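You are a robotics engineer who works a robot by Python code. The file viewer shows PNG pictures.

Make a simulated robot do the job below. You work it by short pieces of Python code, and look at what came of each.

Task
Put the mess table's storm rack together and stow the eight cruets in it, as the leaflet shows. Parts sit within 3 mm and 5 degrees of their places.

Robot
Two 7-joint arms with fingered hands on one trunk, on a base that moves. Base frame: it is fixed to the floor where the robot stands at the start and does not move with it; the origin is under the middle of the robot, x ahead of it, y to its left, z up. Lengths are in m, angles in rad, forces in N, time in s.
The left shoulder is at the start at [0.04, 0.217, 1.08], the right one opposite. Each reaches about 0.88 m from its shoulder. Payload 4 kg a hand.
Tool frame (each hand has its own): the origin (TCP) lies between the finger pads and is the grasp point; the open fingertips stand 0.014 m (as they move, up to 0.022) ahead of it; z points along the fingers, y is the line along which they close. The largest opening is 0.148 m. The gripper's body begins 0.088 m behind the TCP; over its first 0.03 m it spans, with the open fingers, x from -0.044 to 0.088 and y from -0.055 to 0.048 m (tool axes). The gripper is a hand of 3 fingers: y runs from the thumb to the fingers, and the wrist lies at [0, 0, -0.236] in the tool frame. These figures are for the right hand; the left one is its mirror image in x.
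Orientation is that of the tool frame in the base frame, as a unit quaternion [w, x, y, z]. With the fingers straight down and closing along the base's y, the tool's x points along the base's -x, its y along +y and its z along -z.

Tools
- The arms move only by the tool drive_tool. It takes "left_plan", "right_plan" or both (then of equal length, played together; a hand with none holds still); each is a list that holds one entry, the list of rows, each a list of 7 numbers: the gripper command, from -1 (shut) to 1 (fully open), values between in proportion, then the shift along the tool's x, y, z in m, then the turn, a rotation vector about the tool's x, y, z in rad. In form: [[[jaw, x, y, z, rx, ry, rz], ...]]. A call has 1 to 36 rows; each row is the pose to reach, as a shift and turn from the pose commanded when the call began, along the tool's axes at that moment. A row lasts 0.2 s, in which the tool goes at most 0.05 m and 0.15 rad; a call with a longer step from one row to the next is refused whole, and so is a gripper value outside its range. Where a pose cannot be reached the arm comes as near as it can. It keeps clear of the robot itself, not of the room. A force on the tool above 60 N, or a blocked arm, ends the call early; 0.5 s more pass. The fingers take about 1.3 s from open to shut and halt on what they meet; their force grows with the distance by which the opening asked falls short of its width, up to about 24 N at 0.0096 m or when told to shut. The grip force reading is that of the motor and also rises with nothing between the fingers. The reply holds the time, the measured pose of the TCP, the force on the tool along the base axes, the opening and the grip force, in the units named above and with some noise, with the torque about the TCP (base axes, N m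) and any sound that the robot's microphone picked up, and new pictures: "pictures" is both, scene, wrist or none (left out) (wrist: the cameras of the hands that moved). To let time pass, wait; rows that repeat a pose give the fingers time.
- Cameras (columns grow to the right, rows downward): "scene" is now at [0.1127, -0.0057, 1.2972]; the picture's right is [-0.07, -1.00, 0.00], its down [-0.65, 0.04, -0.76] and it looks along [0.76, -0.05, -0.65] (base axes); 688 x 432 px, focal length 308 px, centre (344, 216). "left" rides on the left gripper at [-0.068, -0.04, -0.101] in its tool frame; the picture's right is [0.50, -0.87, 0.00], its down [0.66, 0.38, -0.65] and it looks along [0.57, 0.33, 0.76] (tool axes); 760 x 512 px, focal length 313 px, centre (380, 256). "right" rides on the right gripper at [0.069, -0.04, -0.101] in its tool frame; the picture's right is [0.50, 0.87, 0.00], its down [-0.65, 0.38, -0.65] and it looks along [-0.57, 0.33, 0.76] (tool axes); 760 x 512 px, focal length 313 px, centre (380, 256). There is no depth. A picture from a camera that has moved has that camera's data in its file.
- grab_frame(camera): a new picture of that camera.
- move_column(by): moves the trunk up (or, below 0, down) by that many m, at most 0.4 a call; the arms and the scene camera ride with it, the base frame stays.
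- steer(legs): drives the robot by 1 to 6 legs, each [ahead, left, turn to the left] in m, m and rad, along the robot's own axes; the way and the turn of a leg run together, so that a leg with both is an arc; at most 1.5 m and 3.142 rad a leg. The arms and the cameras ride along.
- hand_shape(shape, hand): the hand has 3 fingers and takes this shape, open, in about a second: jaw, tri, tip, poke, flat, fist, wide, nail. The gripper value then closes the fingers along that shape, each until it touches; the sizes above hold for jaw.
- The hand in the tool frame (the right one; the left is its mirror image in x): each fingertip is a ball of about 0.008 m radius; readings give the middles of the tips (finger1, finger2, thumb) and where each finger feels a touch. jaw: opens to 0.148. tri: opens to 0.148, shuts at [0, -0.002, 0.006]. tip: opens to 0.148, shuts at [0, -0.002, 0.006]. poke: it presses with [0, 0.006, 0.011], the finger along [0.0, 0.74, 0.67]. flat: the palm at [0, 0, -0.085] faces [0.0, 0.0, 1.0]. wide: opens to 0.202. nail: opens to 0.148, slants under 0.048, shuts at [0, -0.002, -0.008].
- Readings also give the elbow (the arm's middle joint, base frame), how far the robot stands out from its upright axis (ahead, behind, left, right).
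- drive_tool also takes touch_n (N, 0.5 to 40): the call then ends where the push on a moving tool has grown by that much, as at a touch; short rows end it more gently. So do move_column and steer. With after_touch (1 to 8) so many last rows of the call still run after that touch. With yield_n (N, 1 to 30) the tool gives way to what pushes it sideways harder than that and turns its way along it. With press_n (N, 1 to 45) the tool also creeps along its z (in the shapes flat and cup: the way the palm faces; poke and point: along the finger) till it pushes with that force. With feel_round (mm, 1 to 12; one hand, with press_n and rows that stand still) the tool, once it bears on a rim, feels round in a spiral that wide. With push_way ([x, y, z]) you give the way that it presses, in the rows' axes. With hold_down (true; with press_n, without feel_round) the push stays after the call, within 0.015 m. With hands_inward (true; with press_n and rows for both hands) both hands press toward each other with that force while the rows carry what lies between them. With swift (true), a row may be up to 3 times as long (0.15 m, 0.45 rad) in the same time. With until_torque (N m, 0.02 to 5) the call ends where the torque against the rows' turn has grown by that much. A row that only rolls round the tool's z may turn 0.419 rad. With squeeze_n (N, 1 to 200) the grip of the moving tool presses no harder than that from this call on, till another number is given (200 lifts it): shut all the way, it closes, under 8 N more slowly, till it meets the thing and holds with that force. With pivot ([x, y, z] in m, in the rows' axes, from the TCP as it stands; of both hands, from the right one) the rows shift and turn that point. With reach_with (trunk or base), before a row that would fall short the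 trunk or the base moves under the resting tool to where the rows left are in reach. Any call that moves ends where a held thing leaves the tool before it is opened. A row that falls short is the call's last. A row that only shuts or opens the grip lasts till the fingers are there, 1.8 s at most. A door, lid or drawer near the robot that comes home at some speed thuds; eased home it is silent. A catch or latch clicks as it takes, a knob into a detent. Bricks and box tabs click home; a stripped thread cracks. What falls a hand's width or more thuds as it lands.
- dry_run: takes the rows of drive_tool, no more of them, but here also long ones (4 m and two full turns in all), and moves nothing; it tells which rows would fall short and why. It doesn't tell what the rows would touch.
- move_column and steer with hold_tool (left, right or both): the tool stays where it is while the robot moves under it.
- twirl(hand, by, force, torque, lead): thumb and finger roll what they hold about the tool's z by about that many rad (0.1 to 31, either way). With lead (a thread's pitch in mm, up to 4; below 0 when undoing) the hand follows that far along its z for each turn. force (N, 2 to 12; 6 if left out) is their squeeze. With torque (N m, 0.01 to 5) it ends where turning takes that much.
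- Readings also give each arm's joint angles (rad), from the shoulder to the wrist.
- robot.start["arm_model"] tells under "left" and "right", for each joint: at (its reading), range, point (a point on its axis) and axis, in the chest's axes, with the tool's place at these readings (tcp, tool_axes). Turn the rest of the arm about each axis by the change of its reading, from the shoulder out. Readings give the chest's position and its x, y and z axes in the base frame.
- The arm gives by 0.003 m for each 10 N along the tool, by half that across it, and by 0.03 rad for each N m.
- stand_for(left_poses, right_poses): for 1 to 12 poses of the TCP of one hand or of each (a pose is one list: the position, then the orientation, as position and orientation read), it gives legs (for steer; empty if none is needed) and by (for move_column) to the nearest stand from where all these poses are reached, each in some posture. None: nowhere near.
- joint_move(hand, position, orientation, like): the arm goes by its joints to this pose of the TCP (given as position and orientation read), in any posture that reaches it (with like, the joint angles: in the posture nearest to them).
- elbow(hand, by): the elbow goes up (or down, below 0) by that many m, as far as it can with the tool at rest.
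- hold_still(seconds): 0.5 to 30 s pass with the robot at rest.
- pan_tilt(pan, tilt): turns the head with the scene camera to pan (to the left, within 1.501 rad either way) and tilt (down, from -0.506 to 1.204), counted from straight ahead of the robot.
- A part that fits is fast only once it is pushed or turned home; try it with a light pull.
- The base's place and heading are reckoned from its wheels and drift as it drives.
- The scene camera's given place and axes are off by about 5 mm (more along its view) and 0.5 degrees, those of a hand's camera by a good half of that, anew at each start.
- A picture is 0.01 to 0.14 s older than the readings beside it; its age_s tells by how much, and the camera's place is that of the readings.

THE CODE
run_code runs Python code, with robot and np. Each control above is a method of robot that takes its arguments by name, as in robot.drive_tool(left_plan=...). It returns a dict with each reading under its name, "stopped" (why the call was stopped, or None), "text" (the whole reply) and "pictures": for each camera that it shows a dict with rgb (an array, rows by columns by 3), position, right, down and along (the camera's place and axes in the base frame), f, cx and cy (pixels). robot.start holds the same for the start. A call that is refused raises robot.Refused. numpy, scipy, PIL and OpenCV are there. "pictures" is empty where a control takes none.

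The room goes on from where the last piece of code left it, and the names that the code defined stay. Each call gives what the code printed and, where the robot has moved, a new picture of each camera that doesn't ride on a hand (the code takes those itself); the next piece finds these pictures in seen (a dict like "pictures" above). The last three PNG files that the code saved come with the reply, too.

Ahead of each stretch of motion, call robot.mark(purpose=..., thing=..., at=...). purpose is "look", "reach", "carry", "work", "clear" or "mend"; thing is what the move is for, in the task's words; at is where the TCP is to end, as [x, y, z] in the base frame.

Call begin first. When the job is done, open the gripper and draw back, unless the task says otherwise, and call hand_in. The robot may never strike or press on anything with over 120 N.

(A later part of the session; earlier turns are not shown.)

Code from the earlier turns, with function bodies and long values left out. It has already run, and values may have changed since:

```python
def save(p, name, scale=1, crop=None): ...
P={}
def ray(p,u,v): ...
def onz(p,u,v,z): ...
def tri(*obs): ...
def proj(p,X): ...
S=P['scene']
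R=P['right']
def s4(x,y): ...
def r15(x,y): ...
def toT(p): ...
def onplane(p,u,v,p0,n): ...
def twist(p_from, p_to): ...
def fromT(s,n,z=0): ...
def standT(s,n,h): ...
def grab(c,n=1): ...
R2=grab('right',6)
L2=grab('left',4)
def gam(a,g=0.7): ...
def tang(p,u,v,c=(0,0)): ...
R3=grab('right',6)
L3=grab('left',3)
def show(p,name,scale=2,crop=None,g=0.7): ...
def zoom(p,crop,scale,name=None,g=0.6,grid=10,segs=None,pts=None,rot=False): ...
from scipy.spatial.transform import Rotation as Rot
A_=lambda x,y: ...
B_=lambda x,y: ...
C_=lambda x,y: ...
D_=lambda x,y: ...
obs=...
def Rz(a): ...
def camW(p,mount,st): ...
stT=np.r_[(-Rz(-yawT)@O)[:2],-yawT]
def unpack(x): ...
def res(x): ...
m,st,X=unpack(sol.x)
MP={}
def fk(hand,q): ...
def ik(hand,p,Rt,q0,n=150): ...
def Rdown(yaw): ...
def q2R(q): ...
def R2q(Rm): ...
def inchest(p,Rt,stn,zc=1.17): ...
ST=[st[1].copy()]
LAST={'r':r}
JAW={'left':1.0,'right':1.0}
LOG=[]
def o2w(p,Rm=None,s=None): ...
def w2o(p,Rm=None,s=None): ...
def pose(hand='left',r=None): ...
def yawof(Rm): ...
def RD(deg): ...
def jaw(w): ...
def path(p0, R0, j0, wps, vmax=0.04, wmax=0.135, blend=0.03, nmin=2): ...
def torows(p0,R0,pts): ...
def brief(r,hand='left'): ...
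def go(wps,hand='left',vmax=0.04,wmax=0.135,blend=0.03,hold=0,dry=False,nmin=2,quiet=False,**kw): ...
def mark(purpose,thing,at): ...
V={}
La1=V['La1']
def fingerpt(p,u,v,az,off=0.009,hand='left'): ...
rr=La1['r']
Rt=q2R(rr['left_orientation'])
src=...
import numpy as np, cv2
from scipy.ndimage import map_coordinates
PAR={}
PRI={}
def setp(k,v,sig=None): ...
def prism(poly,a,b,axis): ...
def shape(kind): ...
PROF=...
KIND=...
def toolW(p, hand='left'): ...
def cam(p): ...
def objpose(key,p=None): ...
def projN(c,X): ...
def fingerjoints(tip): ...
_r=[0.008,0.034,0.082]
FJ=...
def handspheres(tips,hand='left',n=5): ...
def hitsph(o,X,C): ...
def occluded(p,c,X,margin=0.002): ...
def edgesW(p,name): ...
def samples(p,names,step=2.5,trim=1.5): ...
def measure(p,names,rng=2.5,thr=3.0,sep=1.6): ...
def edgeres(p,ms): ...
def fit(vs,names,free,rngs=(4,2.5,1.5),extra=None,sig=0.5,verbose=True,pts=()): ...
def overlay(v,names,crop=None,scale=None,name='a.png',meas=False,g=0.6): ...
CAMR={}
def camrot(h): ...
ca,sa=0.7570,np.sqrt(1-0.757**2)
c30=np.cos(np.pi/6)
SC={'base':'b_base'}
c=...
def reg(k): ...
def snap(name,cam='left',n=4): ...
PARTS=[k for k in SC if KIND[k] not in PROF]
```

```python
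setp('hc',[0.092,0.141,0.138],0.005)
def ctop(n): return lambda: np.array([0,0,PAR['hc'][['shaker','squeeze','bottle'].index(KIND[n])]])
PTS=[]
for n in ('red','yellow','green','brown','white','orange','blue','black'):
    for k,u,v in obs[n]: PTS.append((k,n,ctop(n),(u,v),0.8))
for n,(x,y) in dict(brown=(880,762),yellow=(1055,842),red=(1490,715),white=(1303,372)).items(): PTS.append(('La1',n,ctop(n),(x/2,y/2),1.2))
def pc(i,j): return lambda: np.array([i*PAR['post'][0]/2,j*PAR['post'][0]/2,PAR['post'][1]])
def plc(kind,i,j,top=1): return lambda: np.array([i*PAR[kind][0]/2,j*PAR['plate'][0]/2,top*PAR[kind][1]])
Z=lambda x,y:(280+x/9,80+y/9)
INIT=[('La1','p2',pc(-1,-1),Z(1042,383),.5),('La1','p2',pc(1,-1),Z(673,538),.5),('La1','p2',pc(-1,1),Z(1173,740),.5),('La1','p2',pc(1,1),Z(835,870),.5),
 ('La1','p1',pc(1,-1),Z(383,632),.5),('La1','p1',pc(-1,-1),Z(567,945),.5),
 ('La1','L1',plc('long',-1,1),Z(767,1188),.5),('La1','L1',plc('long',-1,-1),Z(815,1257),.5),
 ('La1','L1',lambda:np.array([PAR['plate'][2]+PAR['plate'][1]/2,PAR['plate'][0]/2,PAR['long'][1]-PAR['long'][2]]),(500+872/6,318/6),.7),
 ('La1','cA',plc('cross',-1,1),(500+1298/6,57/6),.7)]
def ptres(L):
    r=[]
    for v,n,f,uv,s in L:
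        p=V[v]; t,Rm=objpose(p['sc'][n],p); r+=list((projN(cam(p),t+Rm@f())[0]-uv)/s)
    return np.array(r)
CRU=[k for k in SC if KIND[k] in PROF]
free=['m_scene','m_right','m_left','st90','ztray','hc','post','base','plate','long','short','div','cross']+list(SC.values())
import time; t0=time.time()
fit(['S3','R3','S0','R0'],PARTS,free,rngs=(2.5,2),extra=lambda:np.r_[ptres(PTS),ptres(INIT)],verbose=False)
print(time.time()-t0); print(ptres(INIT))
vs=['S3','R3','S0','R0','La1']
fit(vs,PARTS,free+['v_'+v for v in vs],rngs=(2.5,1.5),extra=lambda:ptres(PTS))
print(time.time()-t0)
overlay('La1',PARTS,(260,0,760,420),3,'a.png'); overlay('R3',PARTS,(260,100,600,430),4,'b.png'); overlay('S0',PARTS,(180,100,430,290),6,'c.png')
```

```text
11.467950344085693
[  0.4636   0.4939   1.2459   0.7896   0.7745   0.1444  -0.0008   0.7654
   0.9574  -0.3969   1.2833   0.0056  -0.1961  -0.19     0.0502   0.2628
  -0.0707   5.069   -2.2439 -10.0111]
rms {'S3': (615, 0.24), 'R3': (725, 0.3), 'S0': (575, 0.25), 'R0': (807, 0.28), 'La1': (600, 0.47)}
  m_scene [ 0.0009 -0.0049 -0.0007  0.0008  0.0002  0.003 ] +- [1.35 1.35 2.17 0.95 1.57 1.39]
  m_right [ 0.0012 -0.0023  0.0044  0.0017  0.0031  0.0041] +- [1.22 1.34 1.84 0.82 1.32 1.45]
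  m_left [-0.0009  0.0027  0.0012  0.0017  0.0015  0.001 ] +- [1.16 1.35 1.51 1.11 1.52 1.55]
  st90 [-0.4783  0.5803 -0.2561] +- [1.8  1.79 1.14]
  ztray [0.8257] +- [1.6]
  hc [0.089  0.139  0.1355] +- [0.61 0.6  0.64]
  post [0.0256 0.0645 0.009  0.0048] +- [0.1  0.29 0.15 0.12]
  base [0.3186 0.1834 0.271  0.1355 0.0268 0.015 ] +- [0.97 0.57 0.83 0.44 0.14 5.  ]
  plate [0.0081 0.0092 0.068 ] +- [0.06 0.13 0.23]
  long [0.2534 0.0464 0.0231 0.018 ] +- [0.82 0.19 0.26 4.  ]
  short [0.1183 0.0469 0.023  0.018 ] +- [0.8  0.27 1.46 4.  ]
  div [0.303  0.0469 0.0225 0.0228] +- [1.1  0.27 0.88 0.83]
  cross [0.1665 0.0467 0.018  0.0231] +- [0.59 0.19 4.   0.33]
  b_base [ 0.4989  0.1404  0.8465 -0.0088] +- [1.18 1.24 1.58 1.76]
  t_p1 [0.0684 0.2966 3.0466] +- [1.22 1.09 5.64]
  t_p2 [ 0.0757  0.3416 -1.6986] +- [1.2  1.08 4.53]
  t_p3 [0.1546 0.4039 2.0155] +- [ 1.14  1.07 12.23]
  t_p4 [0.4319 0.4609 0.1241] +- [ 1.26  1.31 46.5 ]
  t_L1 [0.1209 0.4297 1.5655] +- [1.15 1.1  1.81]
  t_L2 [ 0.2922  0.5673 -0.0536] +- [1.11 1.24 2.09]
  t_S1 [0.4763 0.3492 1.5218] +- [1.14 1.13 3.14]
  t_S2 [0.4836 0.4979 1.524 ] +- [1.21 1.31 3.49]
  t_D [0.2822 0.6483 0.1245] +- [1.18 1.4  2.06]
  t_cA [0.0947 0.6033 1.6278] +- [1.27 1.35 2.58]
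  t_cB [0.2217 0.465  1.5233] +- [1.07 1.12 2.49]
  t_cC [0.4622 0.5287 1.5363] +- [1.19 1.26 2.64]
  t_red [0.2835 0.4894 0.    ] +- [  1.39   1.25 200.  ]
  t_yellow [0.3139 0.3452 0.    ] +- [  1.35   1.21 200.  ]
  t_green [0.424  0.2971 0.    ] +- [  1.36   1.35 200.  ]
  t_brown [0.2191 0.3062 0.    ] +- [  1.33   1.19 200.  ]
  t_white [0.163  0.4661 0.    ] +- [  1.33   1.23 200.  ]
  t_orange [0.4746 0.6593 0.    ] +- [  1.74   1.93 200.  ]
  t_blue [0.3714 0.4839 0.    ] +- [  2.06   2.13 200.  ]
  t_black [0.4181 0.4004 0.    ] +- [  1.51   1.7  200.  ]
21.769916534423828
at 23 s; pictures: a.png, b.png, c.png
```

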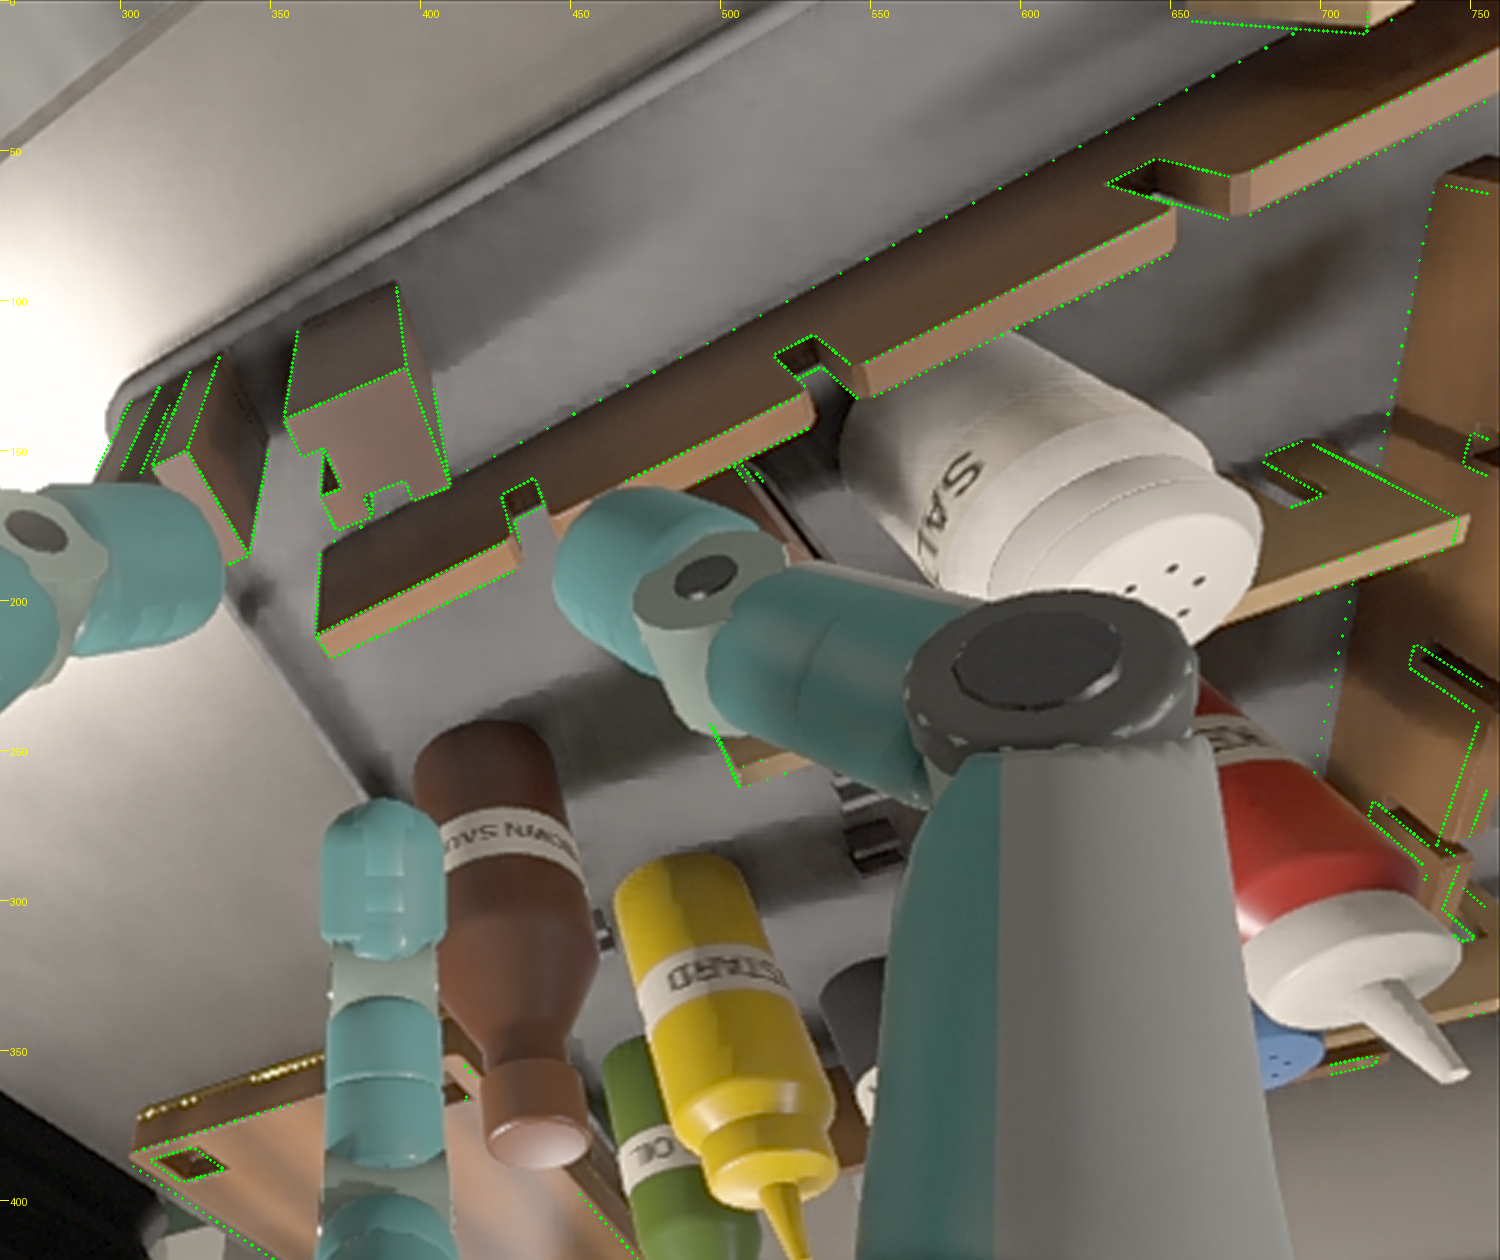

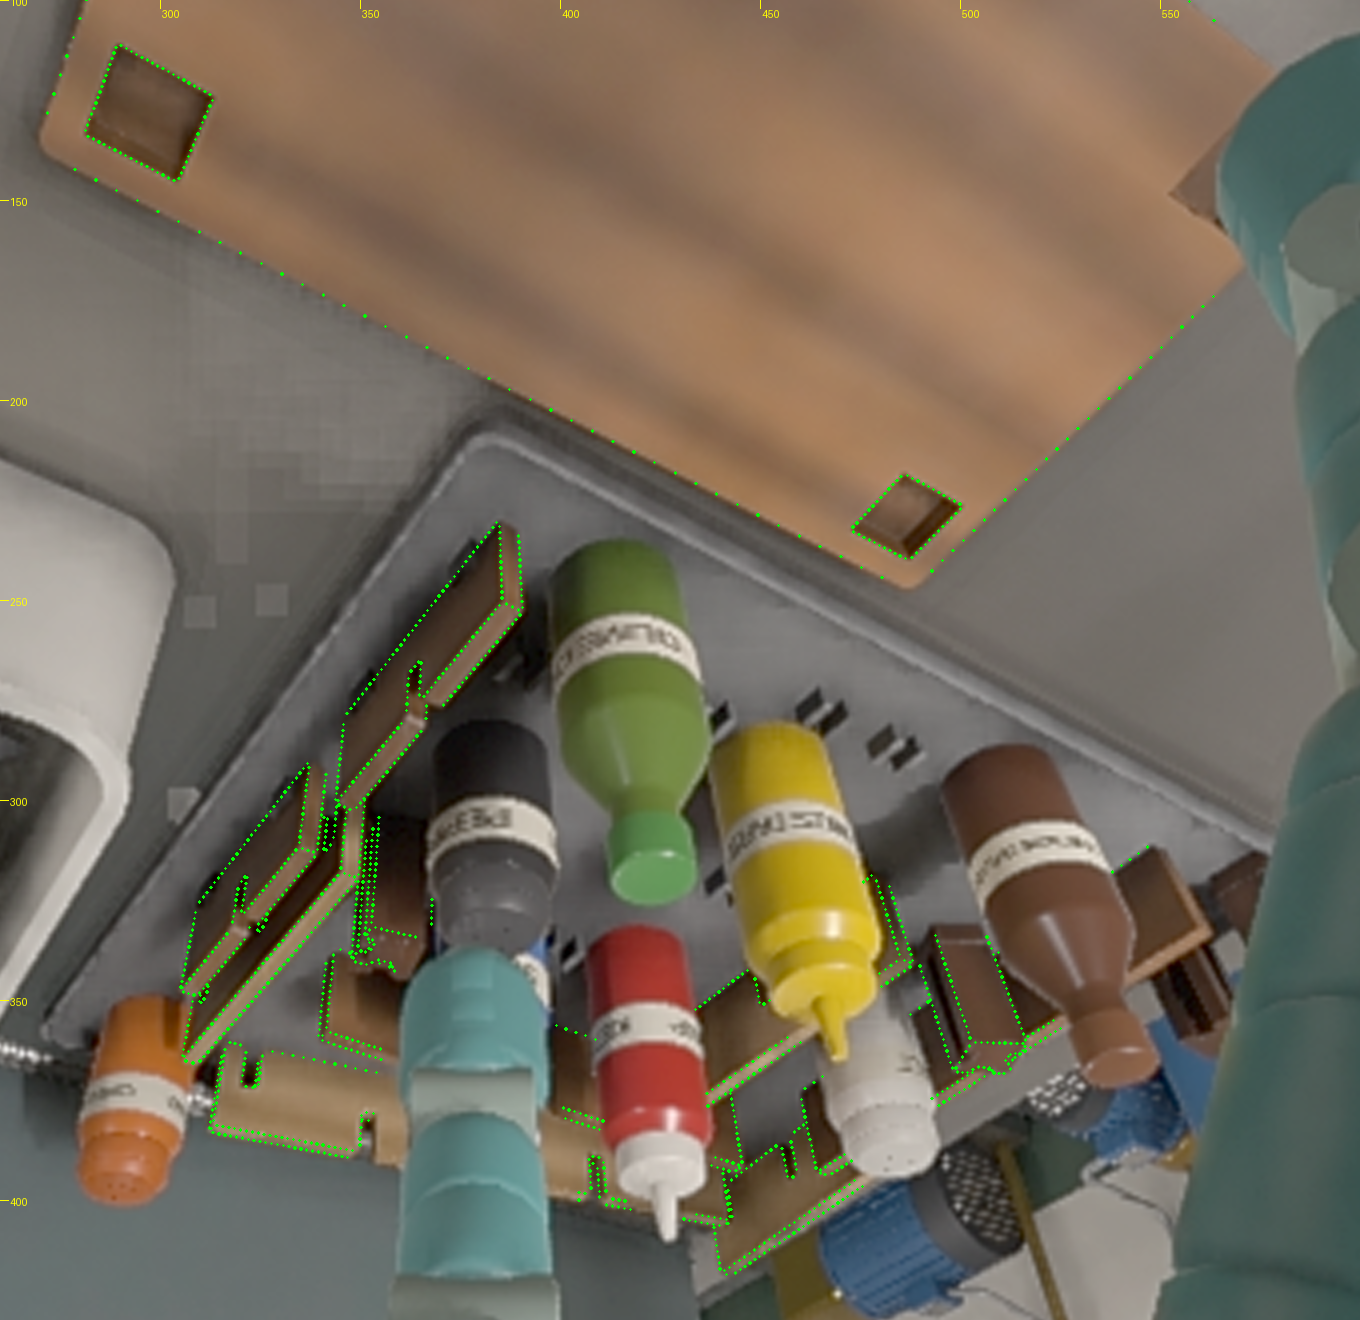

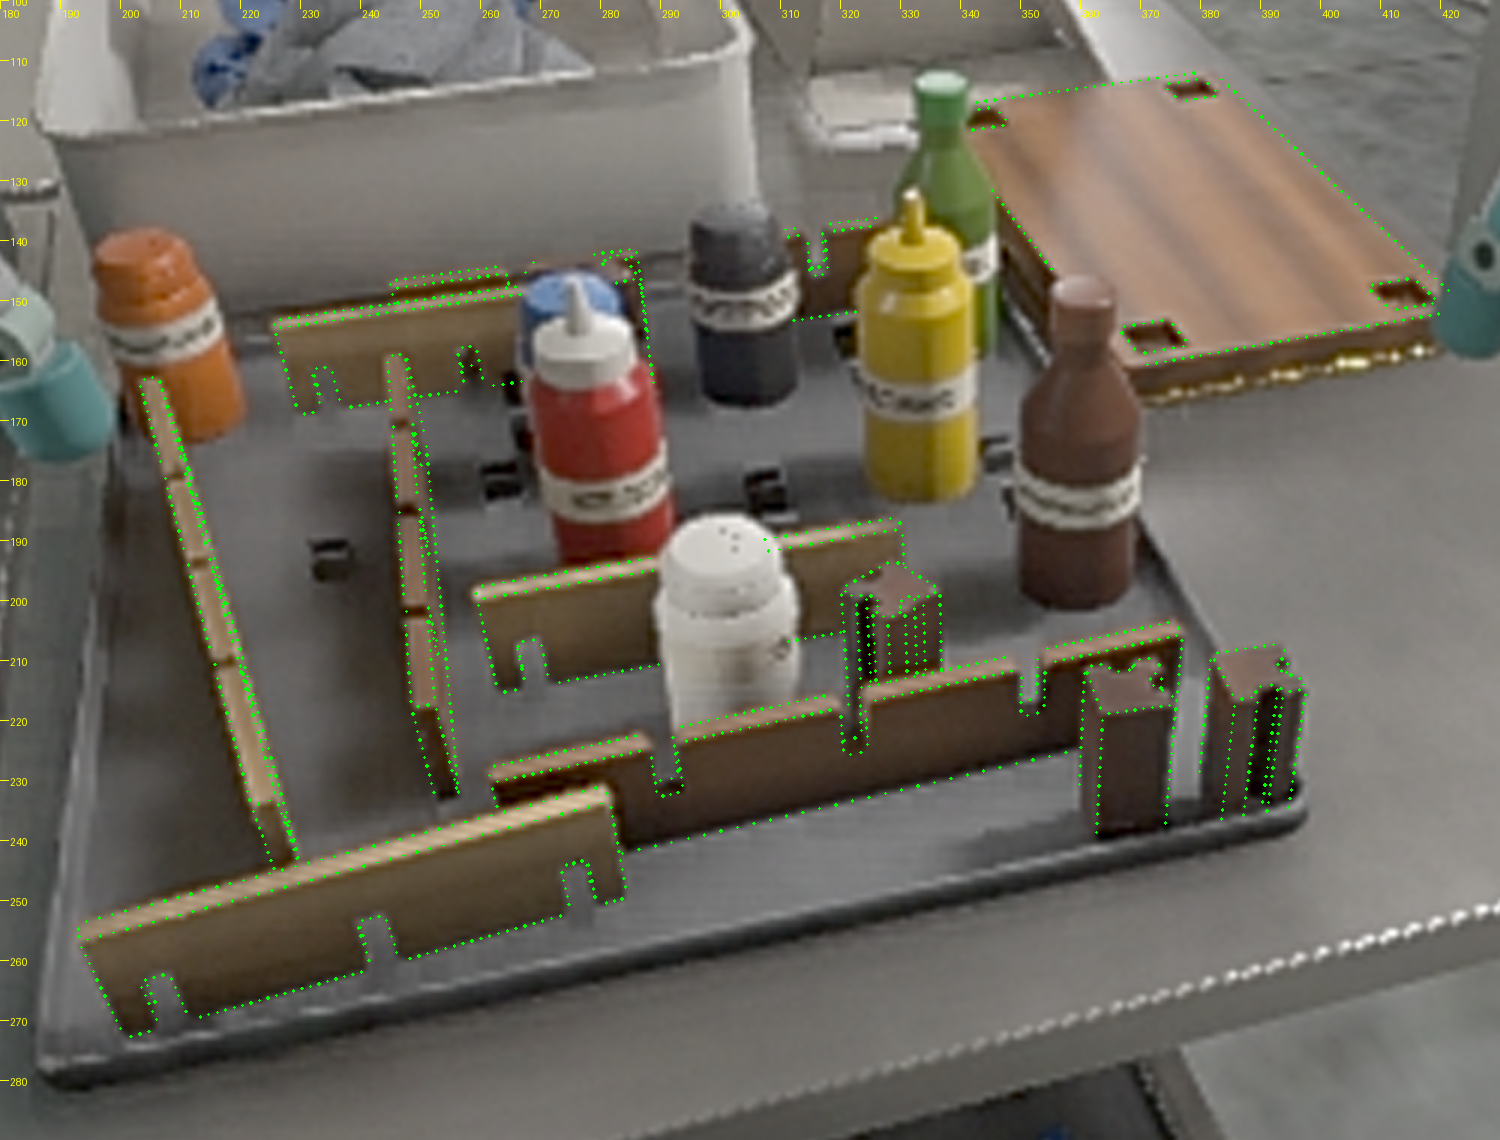

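```python
def cam(p):
    m=PAR['m_'+p['cam']].copy(); k='v_'+p['name']
    if k in PAR: m=m+PAR[k]
    c=camW(p,m[:6],PAR['st%d'%p['st']]); c['k']=PAR['lens'+p['cam']]; return c
def projN(c,X):
    d=X-c['position']; z=d@c['along']; x=(d@c['right'])/z; y=(d@c['down'])/z; r2=np.minimum(x*x+y*y,3.0); k=c['k']
    g=c['f']*(1+k[0])*(1+k[1]*r2+k[2]*r2*r2)
    return np.stack([c['cx']+k[3]*300+g*x,c['cy']+k[4]*300+g*y],-1),z
def rayW(c,u,v):
    k=c['k']; xd=np.array([u-c['cx']-k[3]*300,v-c['cy']-k[4]*300])/(c['f']*(1+k[0])); x=xd.copy()
    for _ in range(20): r2=x@x; x=xd/(1+k[1]*r2+k[2]*r2*r2)
    d=c['along']+x[0]*c['right']+x[1]*c['down']; return c['position'],d/np.linalg.norm(d)
def atz(v,u,vv,z):
    o,d=rayW(cam(V[v]),u,vv); return o+d*(z-o[2])/d[2]
for c in ('scene','left','right'): setp('lens'+c,np.zeros(5),[.01,.03,.005,.003,.003])
free+=['lensscene','lensleft','lensright']
fit(['S3','R3','S0','R0'],PARTS,free,rngs=(2.5,),extra=lambda:np.r_[ptres([p for p in PTS if p[:2]!=('La1','white')]),ptres(INIT)],verbose=False)
print(ptres(INIT))
fit(vs,PARTS,free+['v_'+v for v in vs],rngs=(2.5,1.5,1.2),extra=lambda:ptres(PTS))
print(np.round(ptres(PTS),1))
overlay('La1',PARTS,(260,0,760,420),3,'a.png')
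```

```text
[ 1.2748 -0.1447  0.4226  0.2802  1.9108  0.4267 -0.3069  1.0342 -0.1261
 -0.7126  0.5203  0.4846 -0.4861 -0.3742 -0.0495  0.0964  1.2544  3.7498
 -3.6301 -6.4321]
rms {'S3': (616, 0.21), 'R3': (727, 0.21), 'S0': (569, 0.21), 'R0': (812, 0.22), 'La1': (733, 0.32)}
  m_scene [ 0.0024 -0.0045 -0.0012  0.0009 -0.0004  0.0016] +- [1.37 1.38 2.68 2.4  1.92 1.41]
  m_right [ 0.0007 -0.0022  0.0042  0.0002  0.0033  0.0024] +- [1.24 1.35 1.98 1.9  1.6  1.48]
  m_left [-0.0003  0.0026  0.001  -0.0001 -0.003   0.0016] +- [1.18 1.36 1.6  1.76 1.9  1.57]
  st90 [-0.4781  0.5793 -0.2564] +- [1.82 1.83 1.23]
  ztray [0.8256] +- [1.62]
  hc [0.089  0.139  0.1355] +- [0.62 0.61 0.65]
  post [0.0256 0.0645 0.009  0.0049] +- [0.1  0.31 0.15 0.12]
  base [0.3184 0.1833 0.2708 0.1355 0.0268 0.015 ] +- [1.   0.59 0.86 0.46 0.14 5.  ]
  plate [0.008  0.0091 0.0677] +- [0.05 0.12 0.24]
  long [0.253  0.0464 0.0229 0.018 ] +- [0.84 0.19 0.22 4.  ]
  short [0.1182 0.0468 0.0228 0.018 ] +- [0.82 0.27 1.52 4.  ]
  div [0.3024 0.047  0.0227 0.023 ] +- [1.18 0.27 0.89 0.85]
  cross [0.1664 0.0468 0.018  0.0237] +- [0.62 0.19 4.   0.26]
  b_base [ 0.499   0.1408  0.8462 -0.0067] +- [1.2  1.27 1.59 1.79]
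  t_p1 [0.0683 0.2959 3.048 ] +- [1.22 1.11 5.79]
  t_p2 [ 0.0757  0.341  -1.7015] +- [1.21 1.1  4.64]
  t_p3 [0.1548 0.4029 2.0108] +- [ 1.14  1.08 13.46]
  t_p4 [0.4306 0.4649 0.2209] +- [ 1.28  1.31 55.72]
  t_L1 [0.121  0.4286 1.5659] +- [1.16 1.11 1.88]
  t_L2 [ 0.2907  0.5669 -0.0431] +- [1.13 1.25 2.22]
  t_S1 [0.4757 0.3494 1.5245] +- [1.16 1.14 3.21]
  t_S2 [0.4827 0.4981 1.526 ] +- [1.24 1.31 3.54]
  t_D [0.2813 0.6473 0.1268] +- [1.2  1.41 2.21]
  t_cA [0.0944 0.6018 1.6287] +- [1.28 1.36 2.69]
  t_cB [0.2214 0.4643 1.5254] +- [1.07 1.11 2.37]
  t_cC [0.4613 0.5283 1.5386] +- [1.23 1.27 2.73]
  t_red [0.2831 0.4882 0.    ] +- [  1.4    1.26 200.  ]
  t_yellow [0.3137 0.3444 0.    ] +- [  1.36   1.22 200.  ]
  t_green [0.4237 0.2971 0.    ] +- [  1.37   1.36 200.  ]
  t_brown [0.2192 0.3055 0.    ] +- [  1.34   1.2  200.  ]
  t_white [0.1629 0.465  0.    ] +- [  1.34   1.23 200.  ]
  t_orange [0.4733 0.6587 0.    ] +- [  1.77   1.95 200.  ]
  t_blue [0.3706 0.4833 0.    ] +- [  2.07   2.12 200.  ]
  t_black [0.4175 0.4001 0.    ] +- [  1.53   1.7  200.  ]
  lensscene [ 0.0029 -0.0029 -0.0005  0.0023  0.0003] +- [2.82 4.13 4.85 1.45 2.38]
  lensleft [ 0.0011  0.0043 -0.0029  0.0006  0.0002] +- [2.58 3.8  1.67 2.   2.09]
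  lensright [ 0.0025 -0.001   0.0001 -0.0018  0.0016] +- [2.72 3.79 4.59 1.63 1.99]
[-0.7 -0.2  0.   0.8 -0.5 -0.6  0.3 -0.5 -0.5 -0.9  0.2  0.6 -0.2 -0.6
  0.1 -0.2  0.1  0.5 -0.1  0.3 -0.1  0.7 -0.2  0.3  0.6  0.2 -0.   0.5
  0.   0.7  0.  -0.4 -2.9 -1.1 -2.1  2.4 -0.1  2.4  4.8 -1.2  0.1  0.9
 -0.4  1.   0.  -1.   0.3  0.5  0.3  1.3 -0.6  0.9  0.1  0.8 -0.1 -0.1
 -0.1  0.5 -0.1  0.4  0.   0.9 -0.   0.7 -1.8  4. ]
at 23 s; pictures: a.png
```

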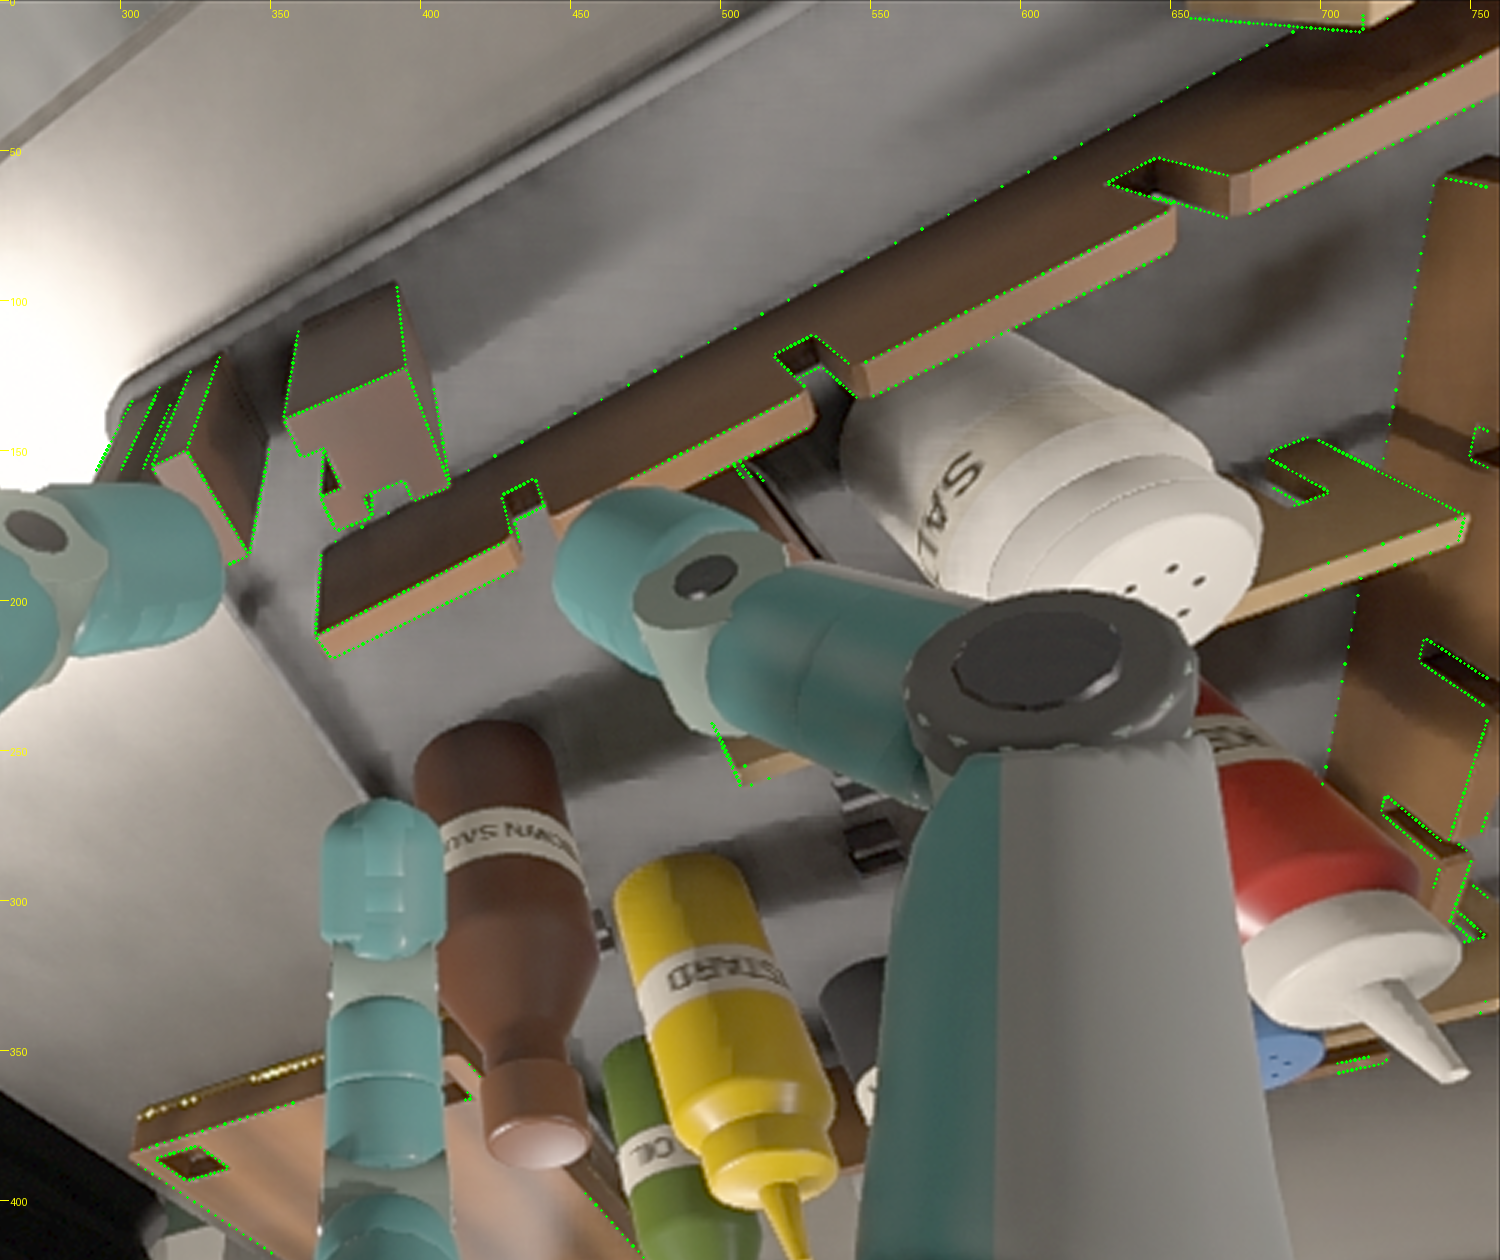

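```python
for c in ('scene','left','right'): PAR['lens'+c][:]=0
free=[k for k in free if not k.startswith('lens')]
PTS=[p for p in PTS if p[:2]!=('La1','white')]+[('La1','white',ctop('white'),(647.7,197.3),1.0)]
PAR['t_cA'][:2]+=(atz('La1',500+1298/6,57/6,0.8724)-(objpose('t_cA')[0]+objpose('t_cA')[1]@plc('cross',-1,1)()))[:2]
fit(vs,PARTS,free+['v_'+v for v in vs],rngs=(2.5,1.5,1.2),extra=lambda:ptres(PTS))
def tipsfor(w):
    rr=w/2+0.008; return [[rr*np.cos(a),rr*np.sin(a),0.006] for a in np.radians([150,30,270])]
def handmodel(tips,hand='left'):
    C=[handspheres(tips,n=6)]; sx=-1 if hand=='left' else 1
    C.append([[0.033*np.cos(a),0.033*np.sin(a),z,0.021] for a in np.radians(np.arange(0,360,30)) for z in(-0.107,-0.13)]+[[0,0,-0.115,0.03],[0,0,-0.17,0.045],[0,0,-0.22,0.05]])
    C.append([[sx*(rr*c30-s*0.5),-(rr*0.5+s*c30),z,0.016] for rr,z in((0.086,-0.112),(0.10,-0.125),(0.065,-0.125)) for s in(-0.012,0.012)])
    return np.concatenate(C)
def distobj(name,X,key=None):
    t,Rm=objpose(key or SC[name]); Xl=(X-t)@Rm; kind=KIND[name]
    if kind in PROF:
        pr=np.array(PROF[kind]); rr=np.hypot(Xl[:,0],Xl[:,1]); zs=np.linspace(0,pr[-1,1],70); rs=np.interp(zs,pr[:,1],pr[:,0])
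        return np.hypot(np.maximum(rr[:,None]-rs[None],0),Xl[:,2:3]-zs[None]).min(1)
    B=shape(kind)[1]; return np.min([np.linalg.norm(np.maximum(np.maximum(lo-Xl,Xl-hi),0),axis=1) for lo,hi in B],0)
def clear(p,Rm,w,skip=(),tips=None,n=4):
    C=handmodel(tips if tips is not None else tipsfor(w)); X=C[:,:3]@Rm.T+p
    d={k:float((distobj(k,X)-C[:,3]).min()) for k in SC if k not in skip and SC[k][0]!='h'}
    return [(k,round(v*1000,1)) for k,v in sorted(d.items(),key=lambda kv:kv[1])[:n]]
x,y,a=PAR['t_p2']; Rg=RD(np.degrees(a)+90); pg=np.array([x,y,0.883])+0.002*Rg[:,1]
print(pg,clear(pg,Rg,0.052))
overlay('La1',PARTS,(560,0,760,200),6,'a.png')
```

```text
rms {'S3': (621, 0.22), 'R3': (718, 0.21), 'S0': (543, 0.24), 'R0': (770, 0.23), 'La1': (860, 0.23)}
  m_scene [ 0.0016 -0.005  -0.0008  0.0003 -0.0015  0.0016] +- [1.35 1.35 2.17 0.95 1.56 1.39]
  m_right [ 0.0011 -0.0023  0.0045  0.0016  0.0044  0.0025] +- [1.22 1.34 1.84 0.82 1.31 1.44]
  m_left [-0.0009  0.0027  0.001   0.0006 -0.0032  0.0018] +- [1.16 1.34 1.51 1.07 1.44 1.53]
  st90 [-0.4787  0.5781 -0.2552] +- [1.8  1.79 1.13]
  ztray [0.8255] +- [1.6]
  hc [0.0899 0.1392 0.1357] +- [0.61 0.6  0.64]
  post [0.0256 0.0647 0.0091 0.0049] +- [0.1  0.28 0.15 0.12]
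  base [0.3187 0.1835 0.271  0.1356 0.0268 0.015 ] +- [0.97 0.57 0.84 0.44 0.14 5.  ]
  plate [0.008  0.0092 0.0678] +- [0.05 0.1  0.22]
  long [0.2537 0.0466 0.0231 0.018 ] +- [0.8  0.17 0.22 4.  ]
  short [0.1187 0.047  0.0231 0.018 ] +- [0.73 0.25 1.58 4.  ]
  div [0.3028 0.0471 0.0227 0.023 ] +- [1.12 0.26 0.94 0.85]
  cross [0.1673 0.047  0.018  0.0238] +- [0.57 0.19 4.   0.27]
  b_base [ 0.4989  0.1404  0.8463 -0.0064] +- [1.18 1.24 1.57 1.75]
  t_p1 [0.0679 0.2955 3.0489] +- [1.22 1.09 5.7 ]
  t_p2 [ 0.0754  0.3406 -1.701 ] +- [1.2  1.08 4.62]
  t_p3 [0.1546 0.4027 2.0151] +- [ 1.14  1.07 13.58]
  t_p4 [0.4305 0.4651 0.2158] +- [ 1.24  1.3  52.79]
  t_L1 [0.1206 0.4285 1.5656] +- [1.15 1.09 1.75]
  t_L2 [ 0.2901  0.5672 -0.0398] +- [1.11 1.24 1.88]
  t_S1 [0.4758 0.3493 1.5251] +- [1.14 1.12 3.15]
  t_S2 [0.4828 0.4982 1.5268] +- [1.2  1.24 3.51]
  t_D [0.2812 0.6478 0.1271] +- [1.18 1.39 2.07]
  t_cA [0.1019 0.6037 1.6311] +- [1.27 1.36 3.09]
  t_cB [0.2211 0.4643 1.5249] +- [1.06 1.1  2.25]
  t_cC [0.4613 0.5291 1.5394] +- [1.19 1.23 2.69]
  t_red [0.283  0.4879 0.    ] +- [  1.39   1.25 200.  ]
  t_yellow [0.3136 0.3442 0.    ] +- [  1.35   1.21 200.  ]
  t_green [0.4236 0.2969 0.    ] +- [  1.36   1.35 200.  ]
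  t_brown [0.2189 0.3052 0.    ] +- [  1.33   1.19 200.  ]
  t_white [0.1664 0.4628 0.    ] +- [  1.31   1.2  200.  ]
  t_orange [0.4732 0.6587 0.    ] +- [  1.74   1.92 200.  ]
  t_blue [0.3705 0.4832 0.    ] +- [  2.06   2.12 200.  ]
  t_black [0.4177 0.3996 0.    ] +- [  1.51   1.7  200.  ]
[0.0751 0.3386 0.883 ] [('L1', 5.3), ('p2', 8.8), ('p1', 11.5), ('p3', 50.3)]
at 23 s; pictures: a.png
```

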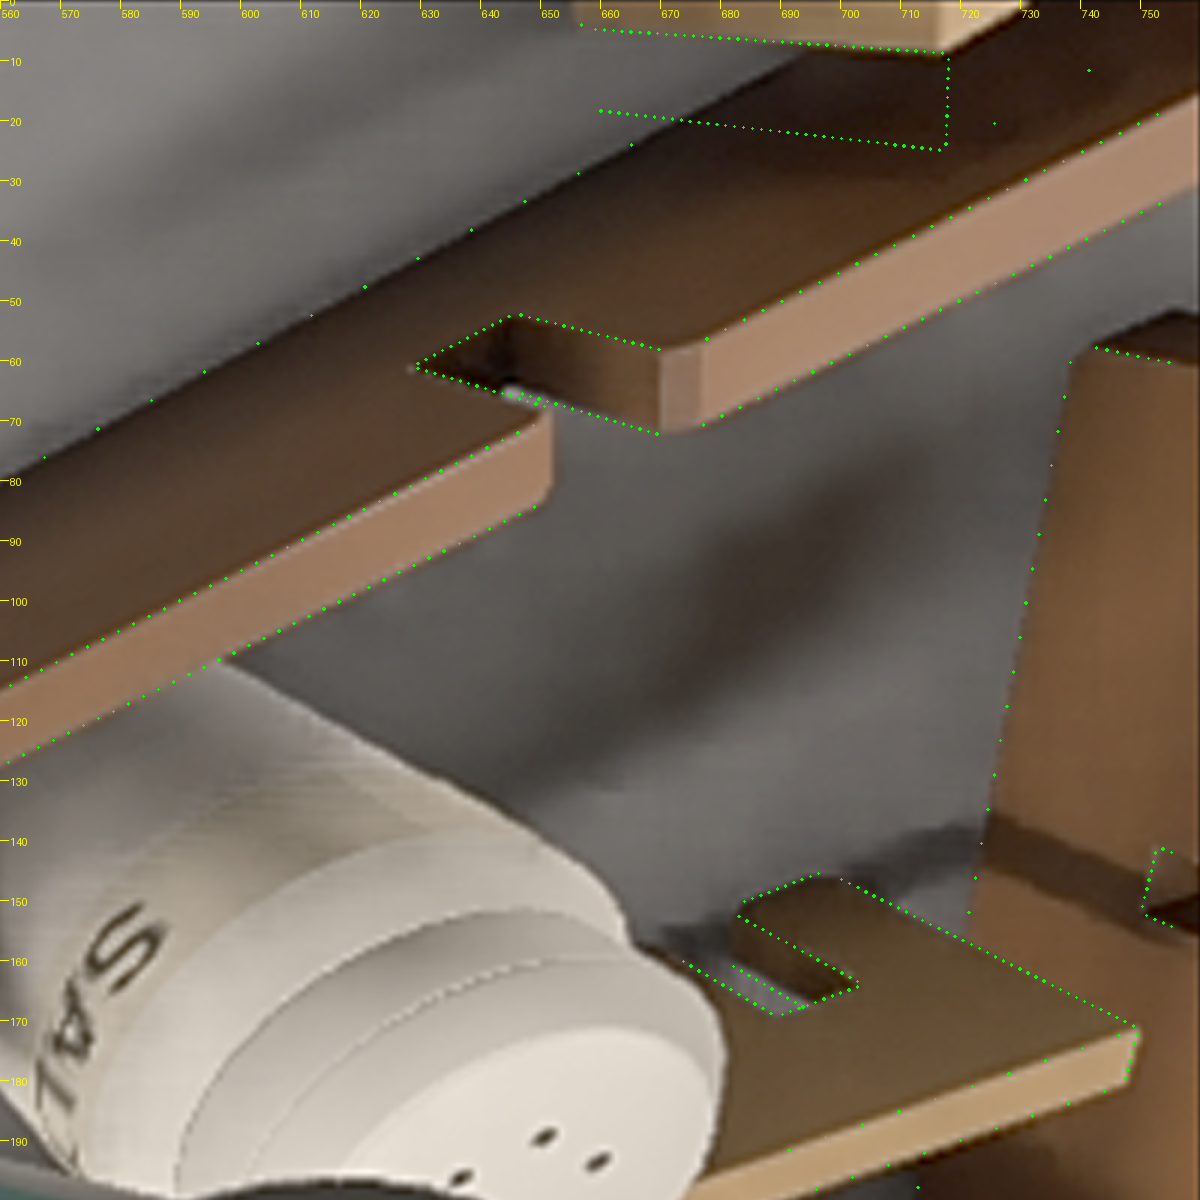

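```python
PAR['t_cA'][0]-=0.008
r=go([(pg+[0,0,0.03],Rg,None),(pg,None,None)],vmax=0.025,blend=0.015)
snap('La2'); vs.append('La2')
fit(vs,PARTS,free+['v_'+v for v in vs],rngs=(3,1.5,1.2),extra=lambda:ptres(PTS),verbose=False)
for k in ('m_left','t_p1','t_p2','t_p3','t_cA','ztray','post','v_La1','v_La2'): print(k,PAR[k])
t,Rt=toolW(V['La2']); print('post in tool',Rt.T@(objpose('t_p2')[0]-t))
overlay('La2',PARTS,(0,0,760,512),2,'a.png')
```

```text
t=24.3 stop=None p=[0.075  0.3375 0.8819] yaw=-7.26 z-axis=[ 0.0075 -0.0034 -1.    ] F=[-0.1, 0.0, -0.4] w=0.0509 gf=0.0 q=[1.623, 0.654, -1.52, 1.127, -2.246, 2.04, -0.328] elbow=[-0.0306  0.0745  1.0959]
   > left joints allow a turn about the tool's z of: [2.793, -3.491]
m_left [-0.0012  0.0032  0.002  -0.0002 -0.0031  0.0028]
t_p1 [0.069  0.2951 3.0537]
t_p2 [ 0.0764  0.3401 -1.7036]
t_p3 [0.1554 0.402  2.0199]
t_cA [0.0948 0.601  1.6271]
ztray [0.8261]
post [0.0255 0.0647 0.0092 0.0049]
v_La1 [ 0.0002  0.0004  0.      0.0004 -0.0001 -0.0007]
v_La2 [-0.0002 -0.0004 -0.     -0.0004 -0.0003  0.001 ]
post in tool [ 0.001  -0.003   0.0556]
at 24 s; pictures: scene, a.png
```

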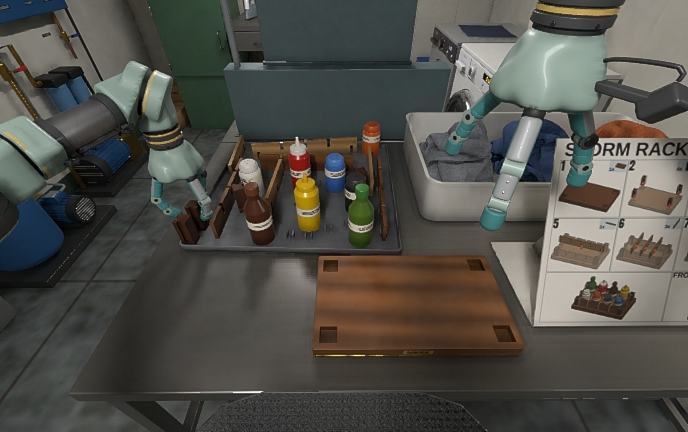

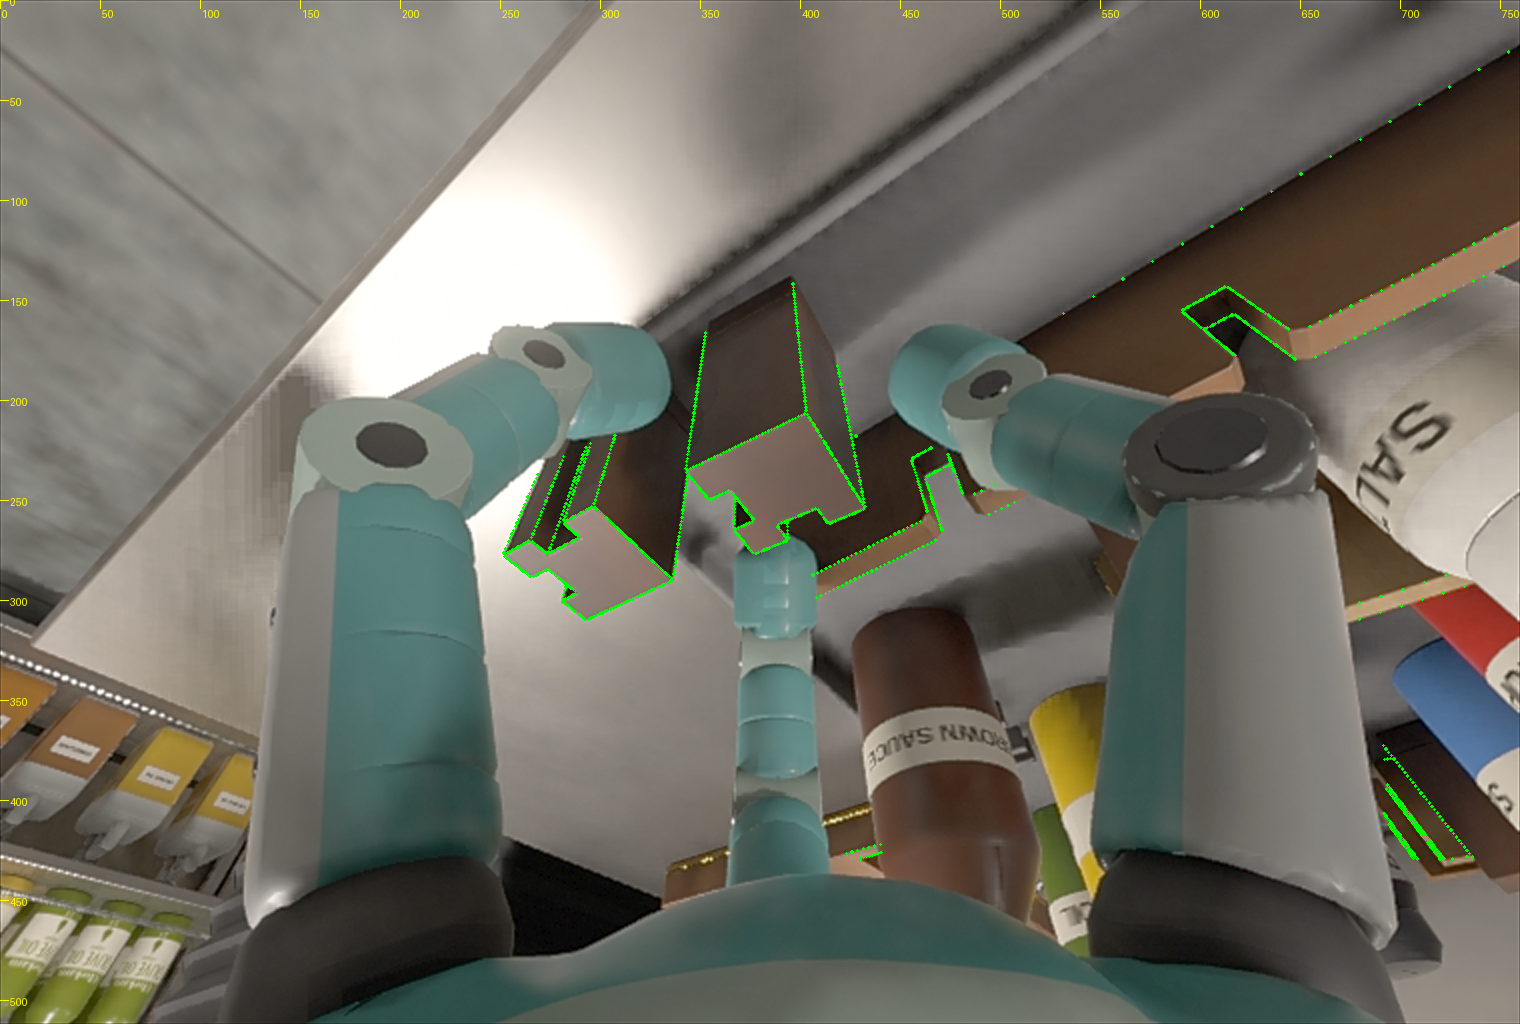

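```python
def grip(j,hand='left',n=1,**kw):
    rr=robot.drive_tool(**{hand+'_plan':[[[float(j),0,0,0,0,0,0]]*n]},**kw); LAST['r']=rr; JAW[hand]=j; LOG.append(rr); brief(rr,hand); print('   tips',rr[hand+'_fingertips'],'torque',rr[hand+'_ft_torque']); return rr
def tohand(name,p,key=None):
    key=key or 'h_'+name; t,Rm=objpose(SC[name]); tt,Rt=toolW(p); F=np.diag([1,-1,-1.])
    Rl=F@Rt.T@Rm; yw=np.arctan2(Rl[1,0],Rl[0,0]); tl=Rot.from_matrix(Rl@Rz(-yw)).as_rotvec()
    setp(key,[*(F@Rt.T@(t-tt)),tl[0],tl[1],yw]); SC[name]=key
r=grip(-1,squeeze_n=16)
snap('La3'); tohand('p2',V['La3']); V['La3']['sc']=dict(SC); print(PAR['h_p2'])
fit(['La3'],PARTS,['h_p2','v_La3'],rngs=(6,3,1.5))
overlay('La3',PARTS,(230,100,530,340),4.5,'a.png')
```

```text
t=26.1 stop=None p=[0.0738 0.337  0.882 ] yaw=-7.26 z-axis=[ 0.0075 -0.0034 -1.    ] F=[-0.2, -0.3, 0.0] w=0.0259 gf=16.0 q=[1.623, 0.658, -1.518, 1.131, -2.246, 2.04, -0.325] elbow=[-0.0276  0.0732  1.0947]
   > left_mean force: [-0.14, -0.02, 0.39]
   > left_touch: [[-0.0142, 0.0093, 0.0047], [0.0116, 0.0082, 0.0051], [0.0003, -0.0132, 0.0053]]
   > right_mean force: [0.0, -0.08, 0.14]
   > left joints allow a turn about the tool's z of: [2.793, -3.491]
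   tips [[-0.0195, 0.0087, 0.0043], [0.0168, 0.0074, 0.0048], [0.0002, -0.018, 0.0041]] torque [0.01, 0.0, 0.01]
[ 0.0018  0.0035 -0.0559  0.0026  0.0073 -1.5762]
rms {'La3': (498, 0.25)}
  h_p2 [ 0.0015  0.0032 -0.0559  0.0316 -0.0037 -1.5777] +- [0.56 0.41 0.34 6.   5.67 6.01]
at 26 s; pictures: scene, a.png
```

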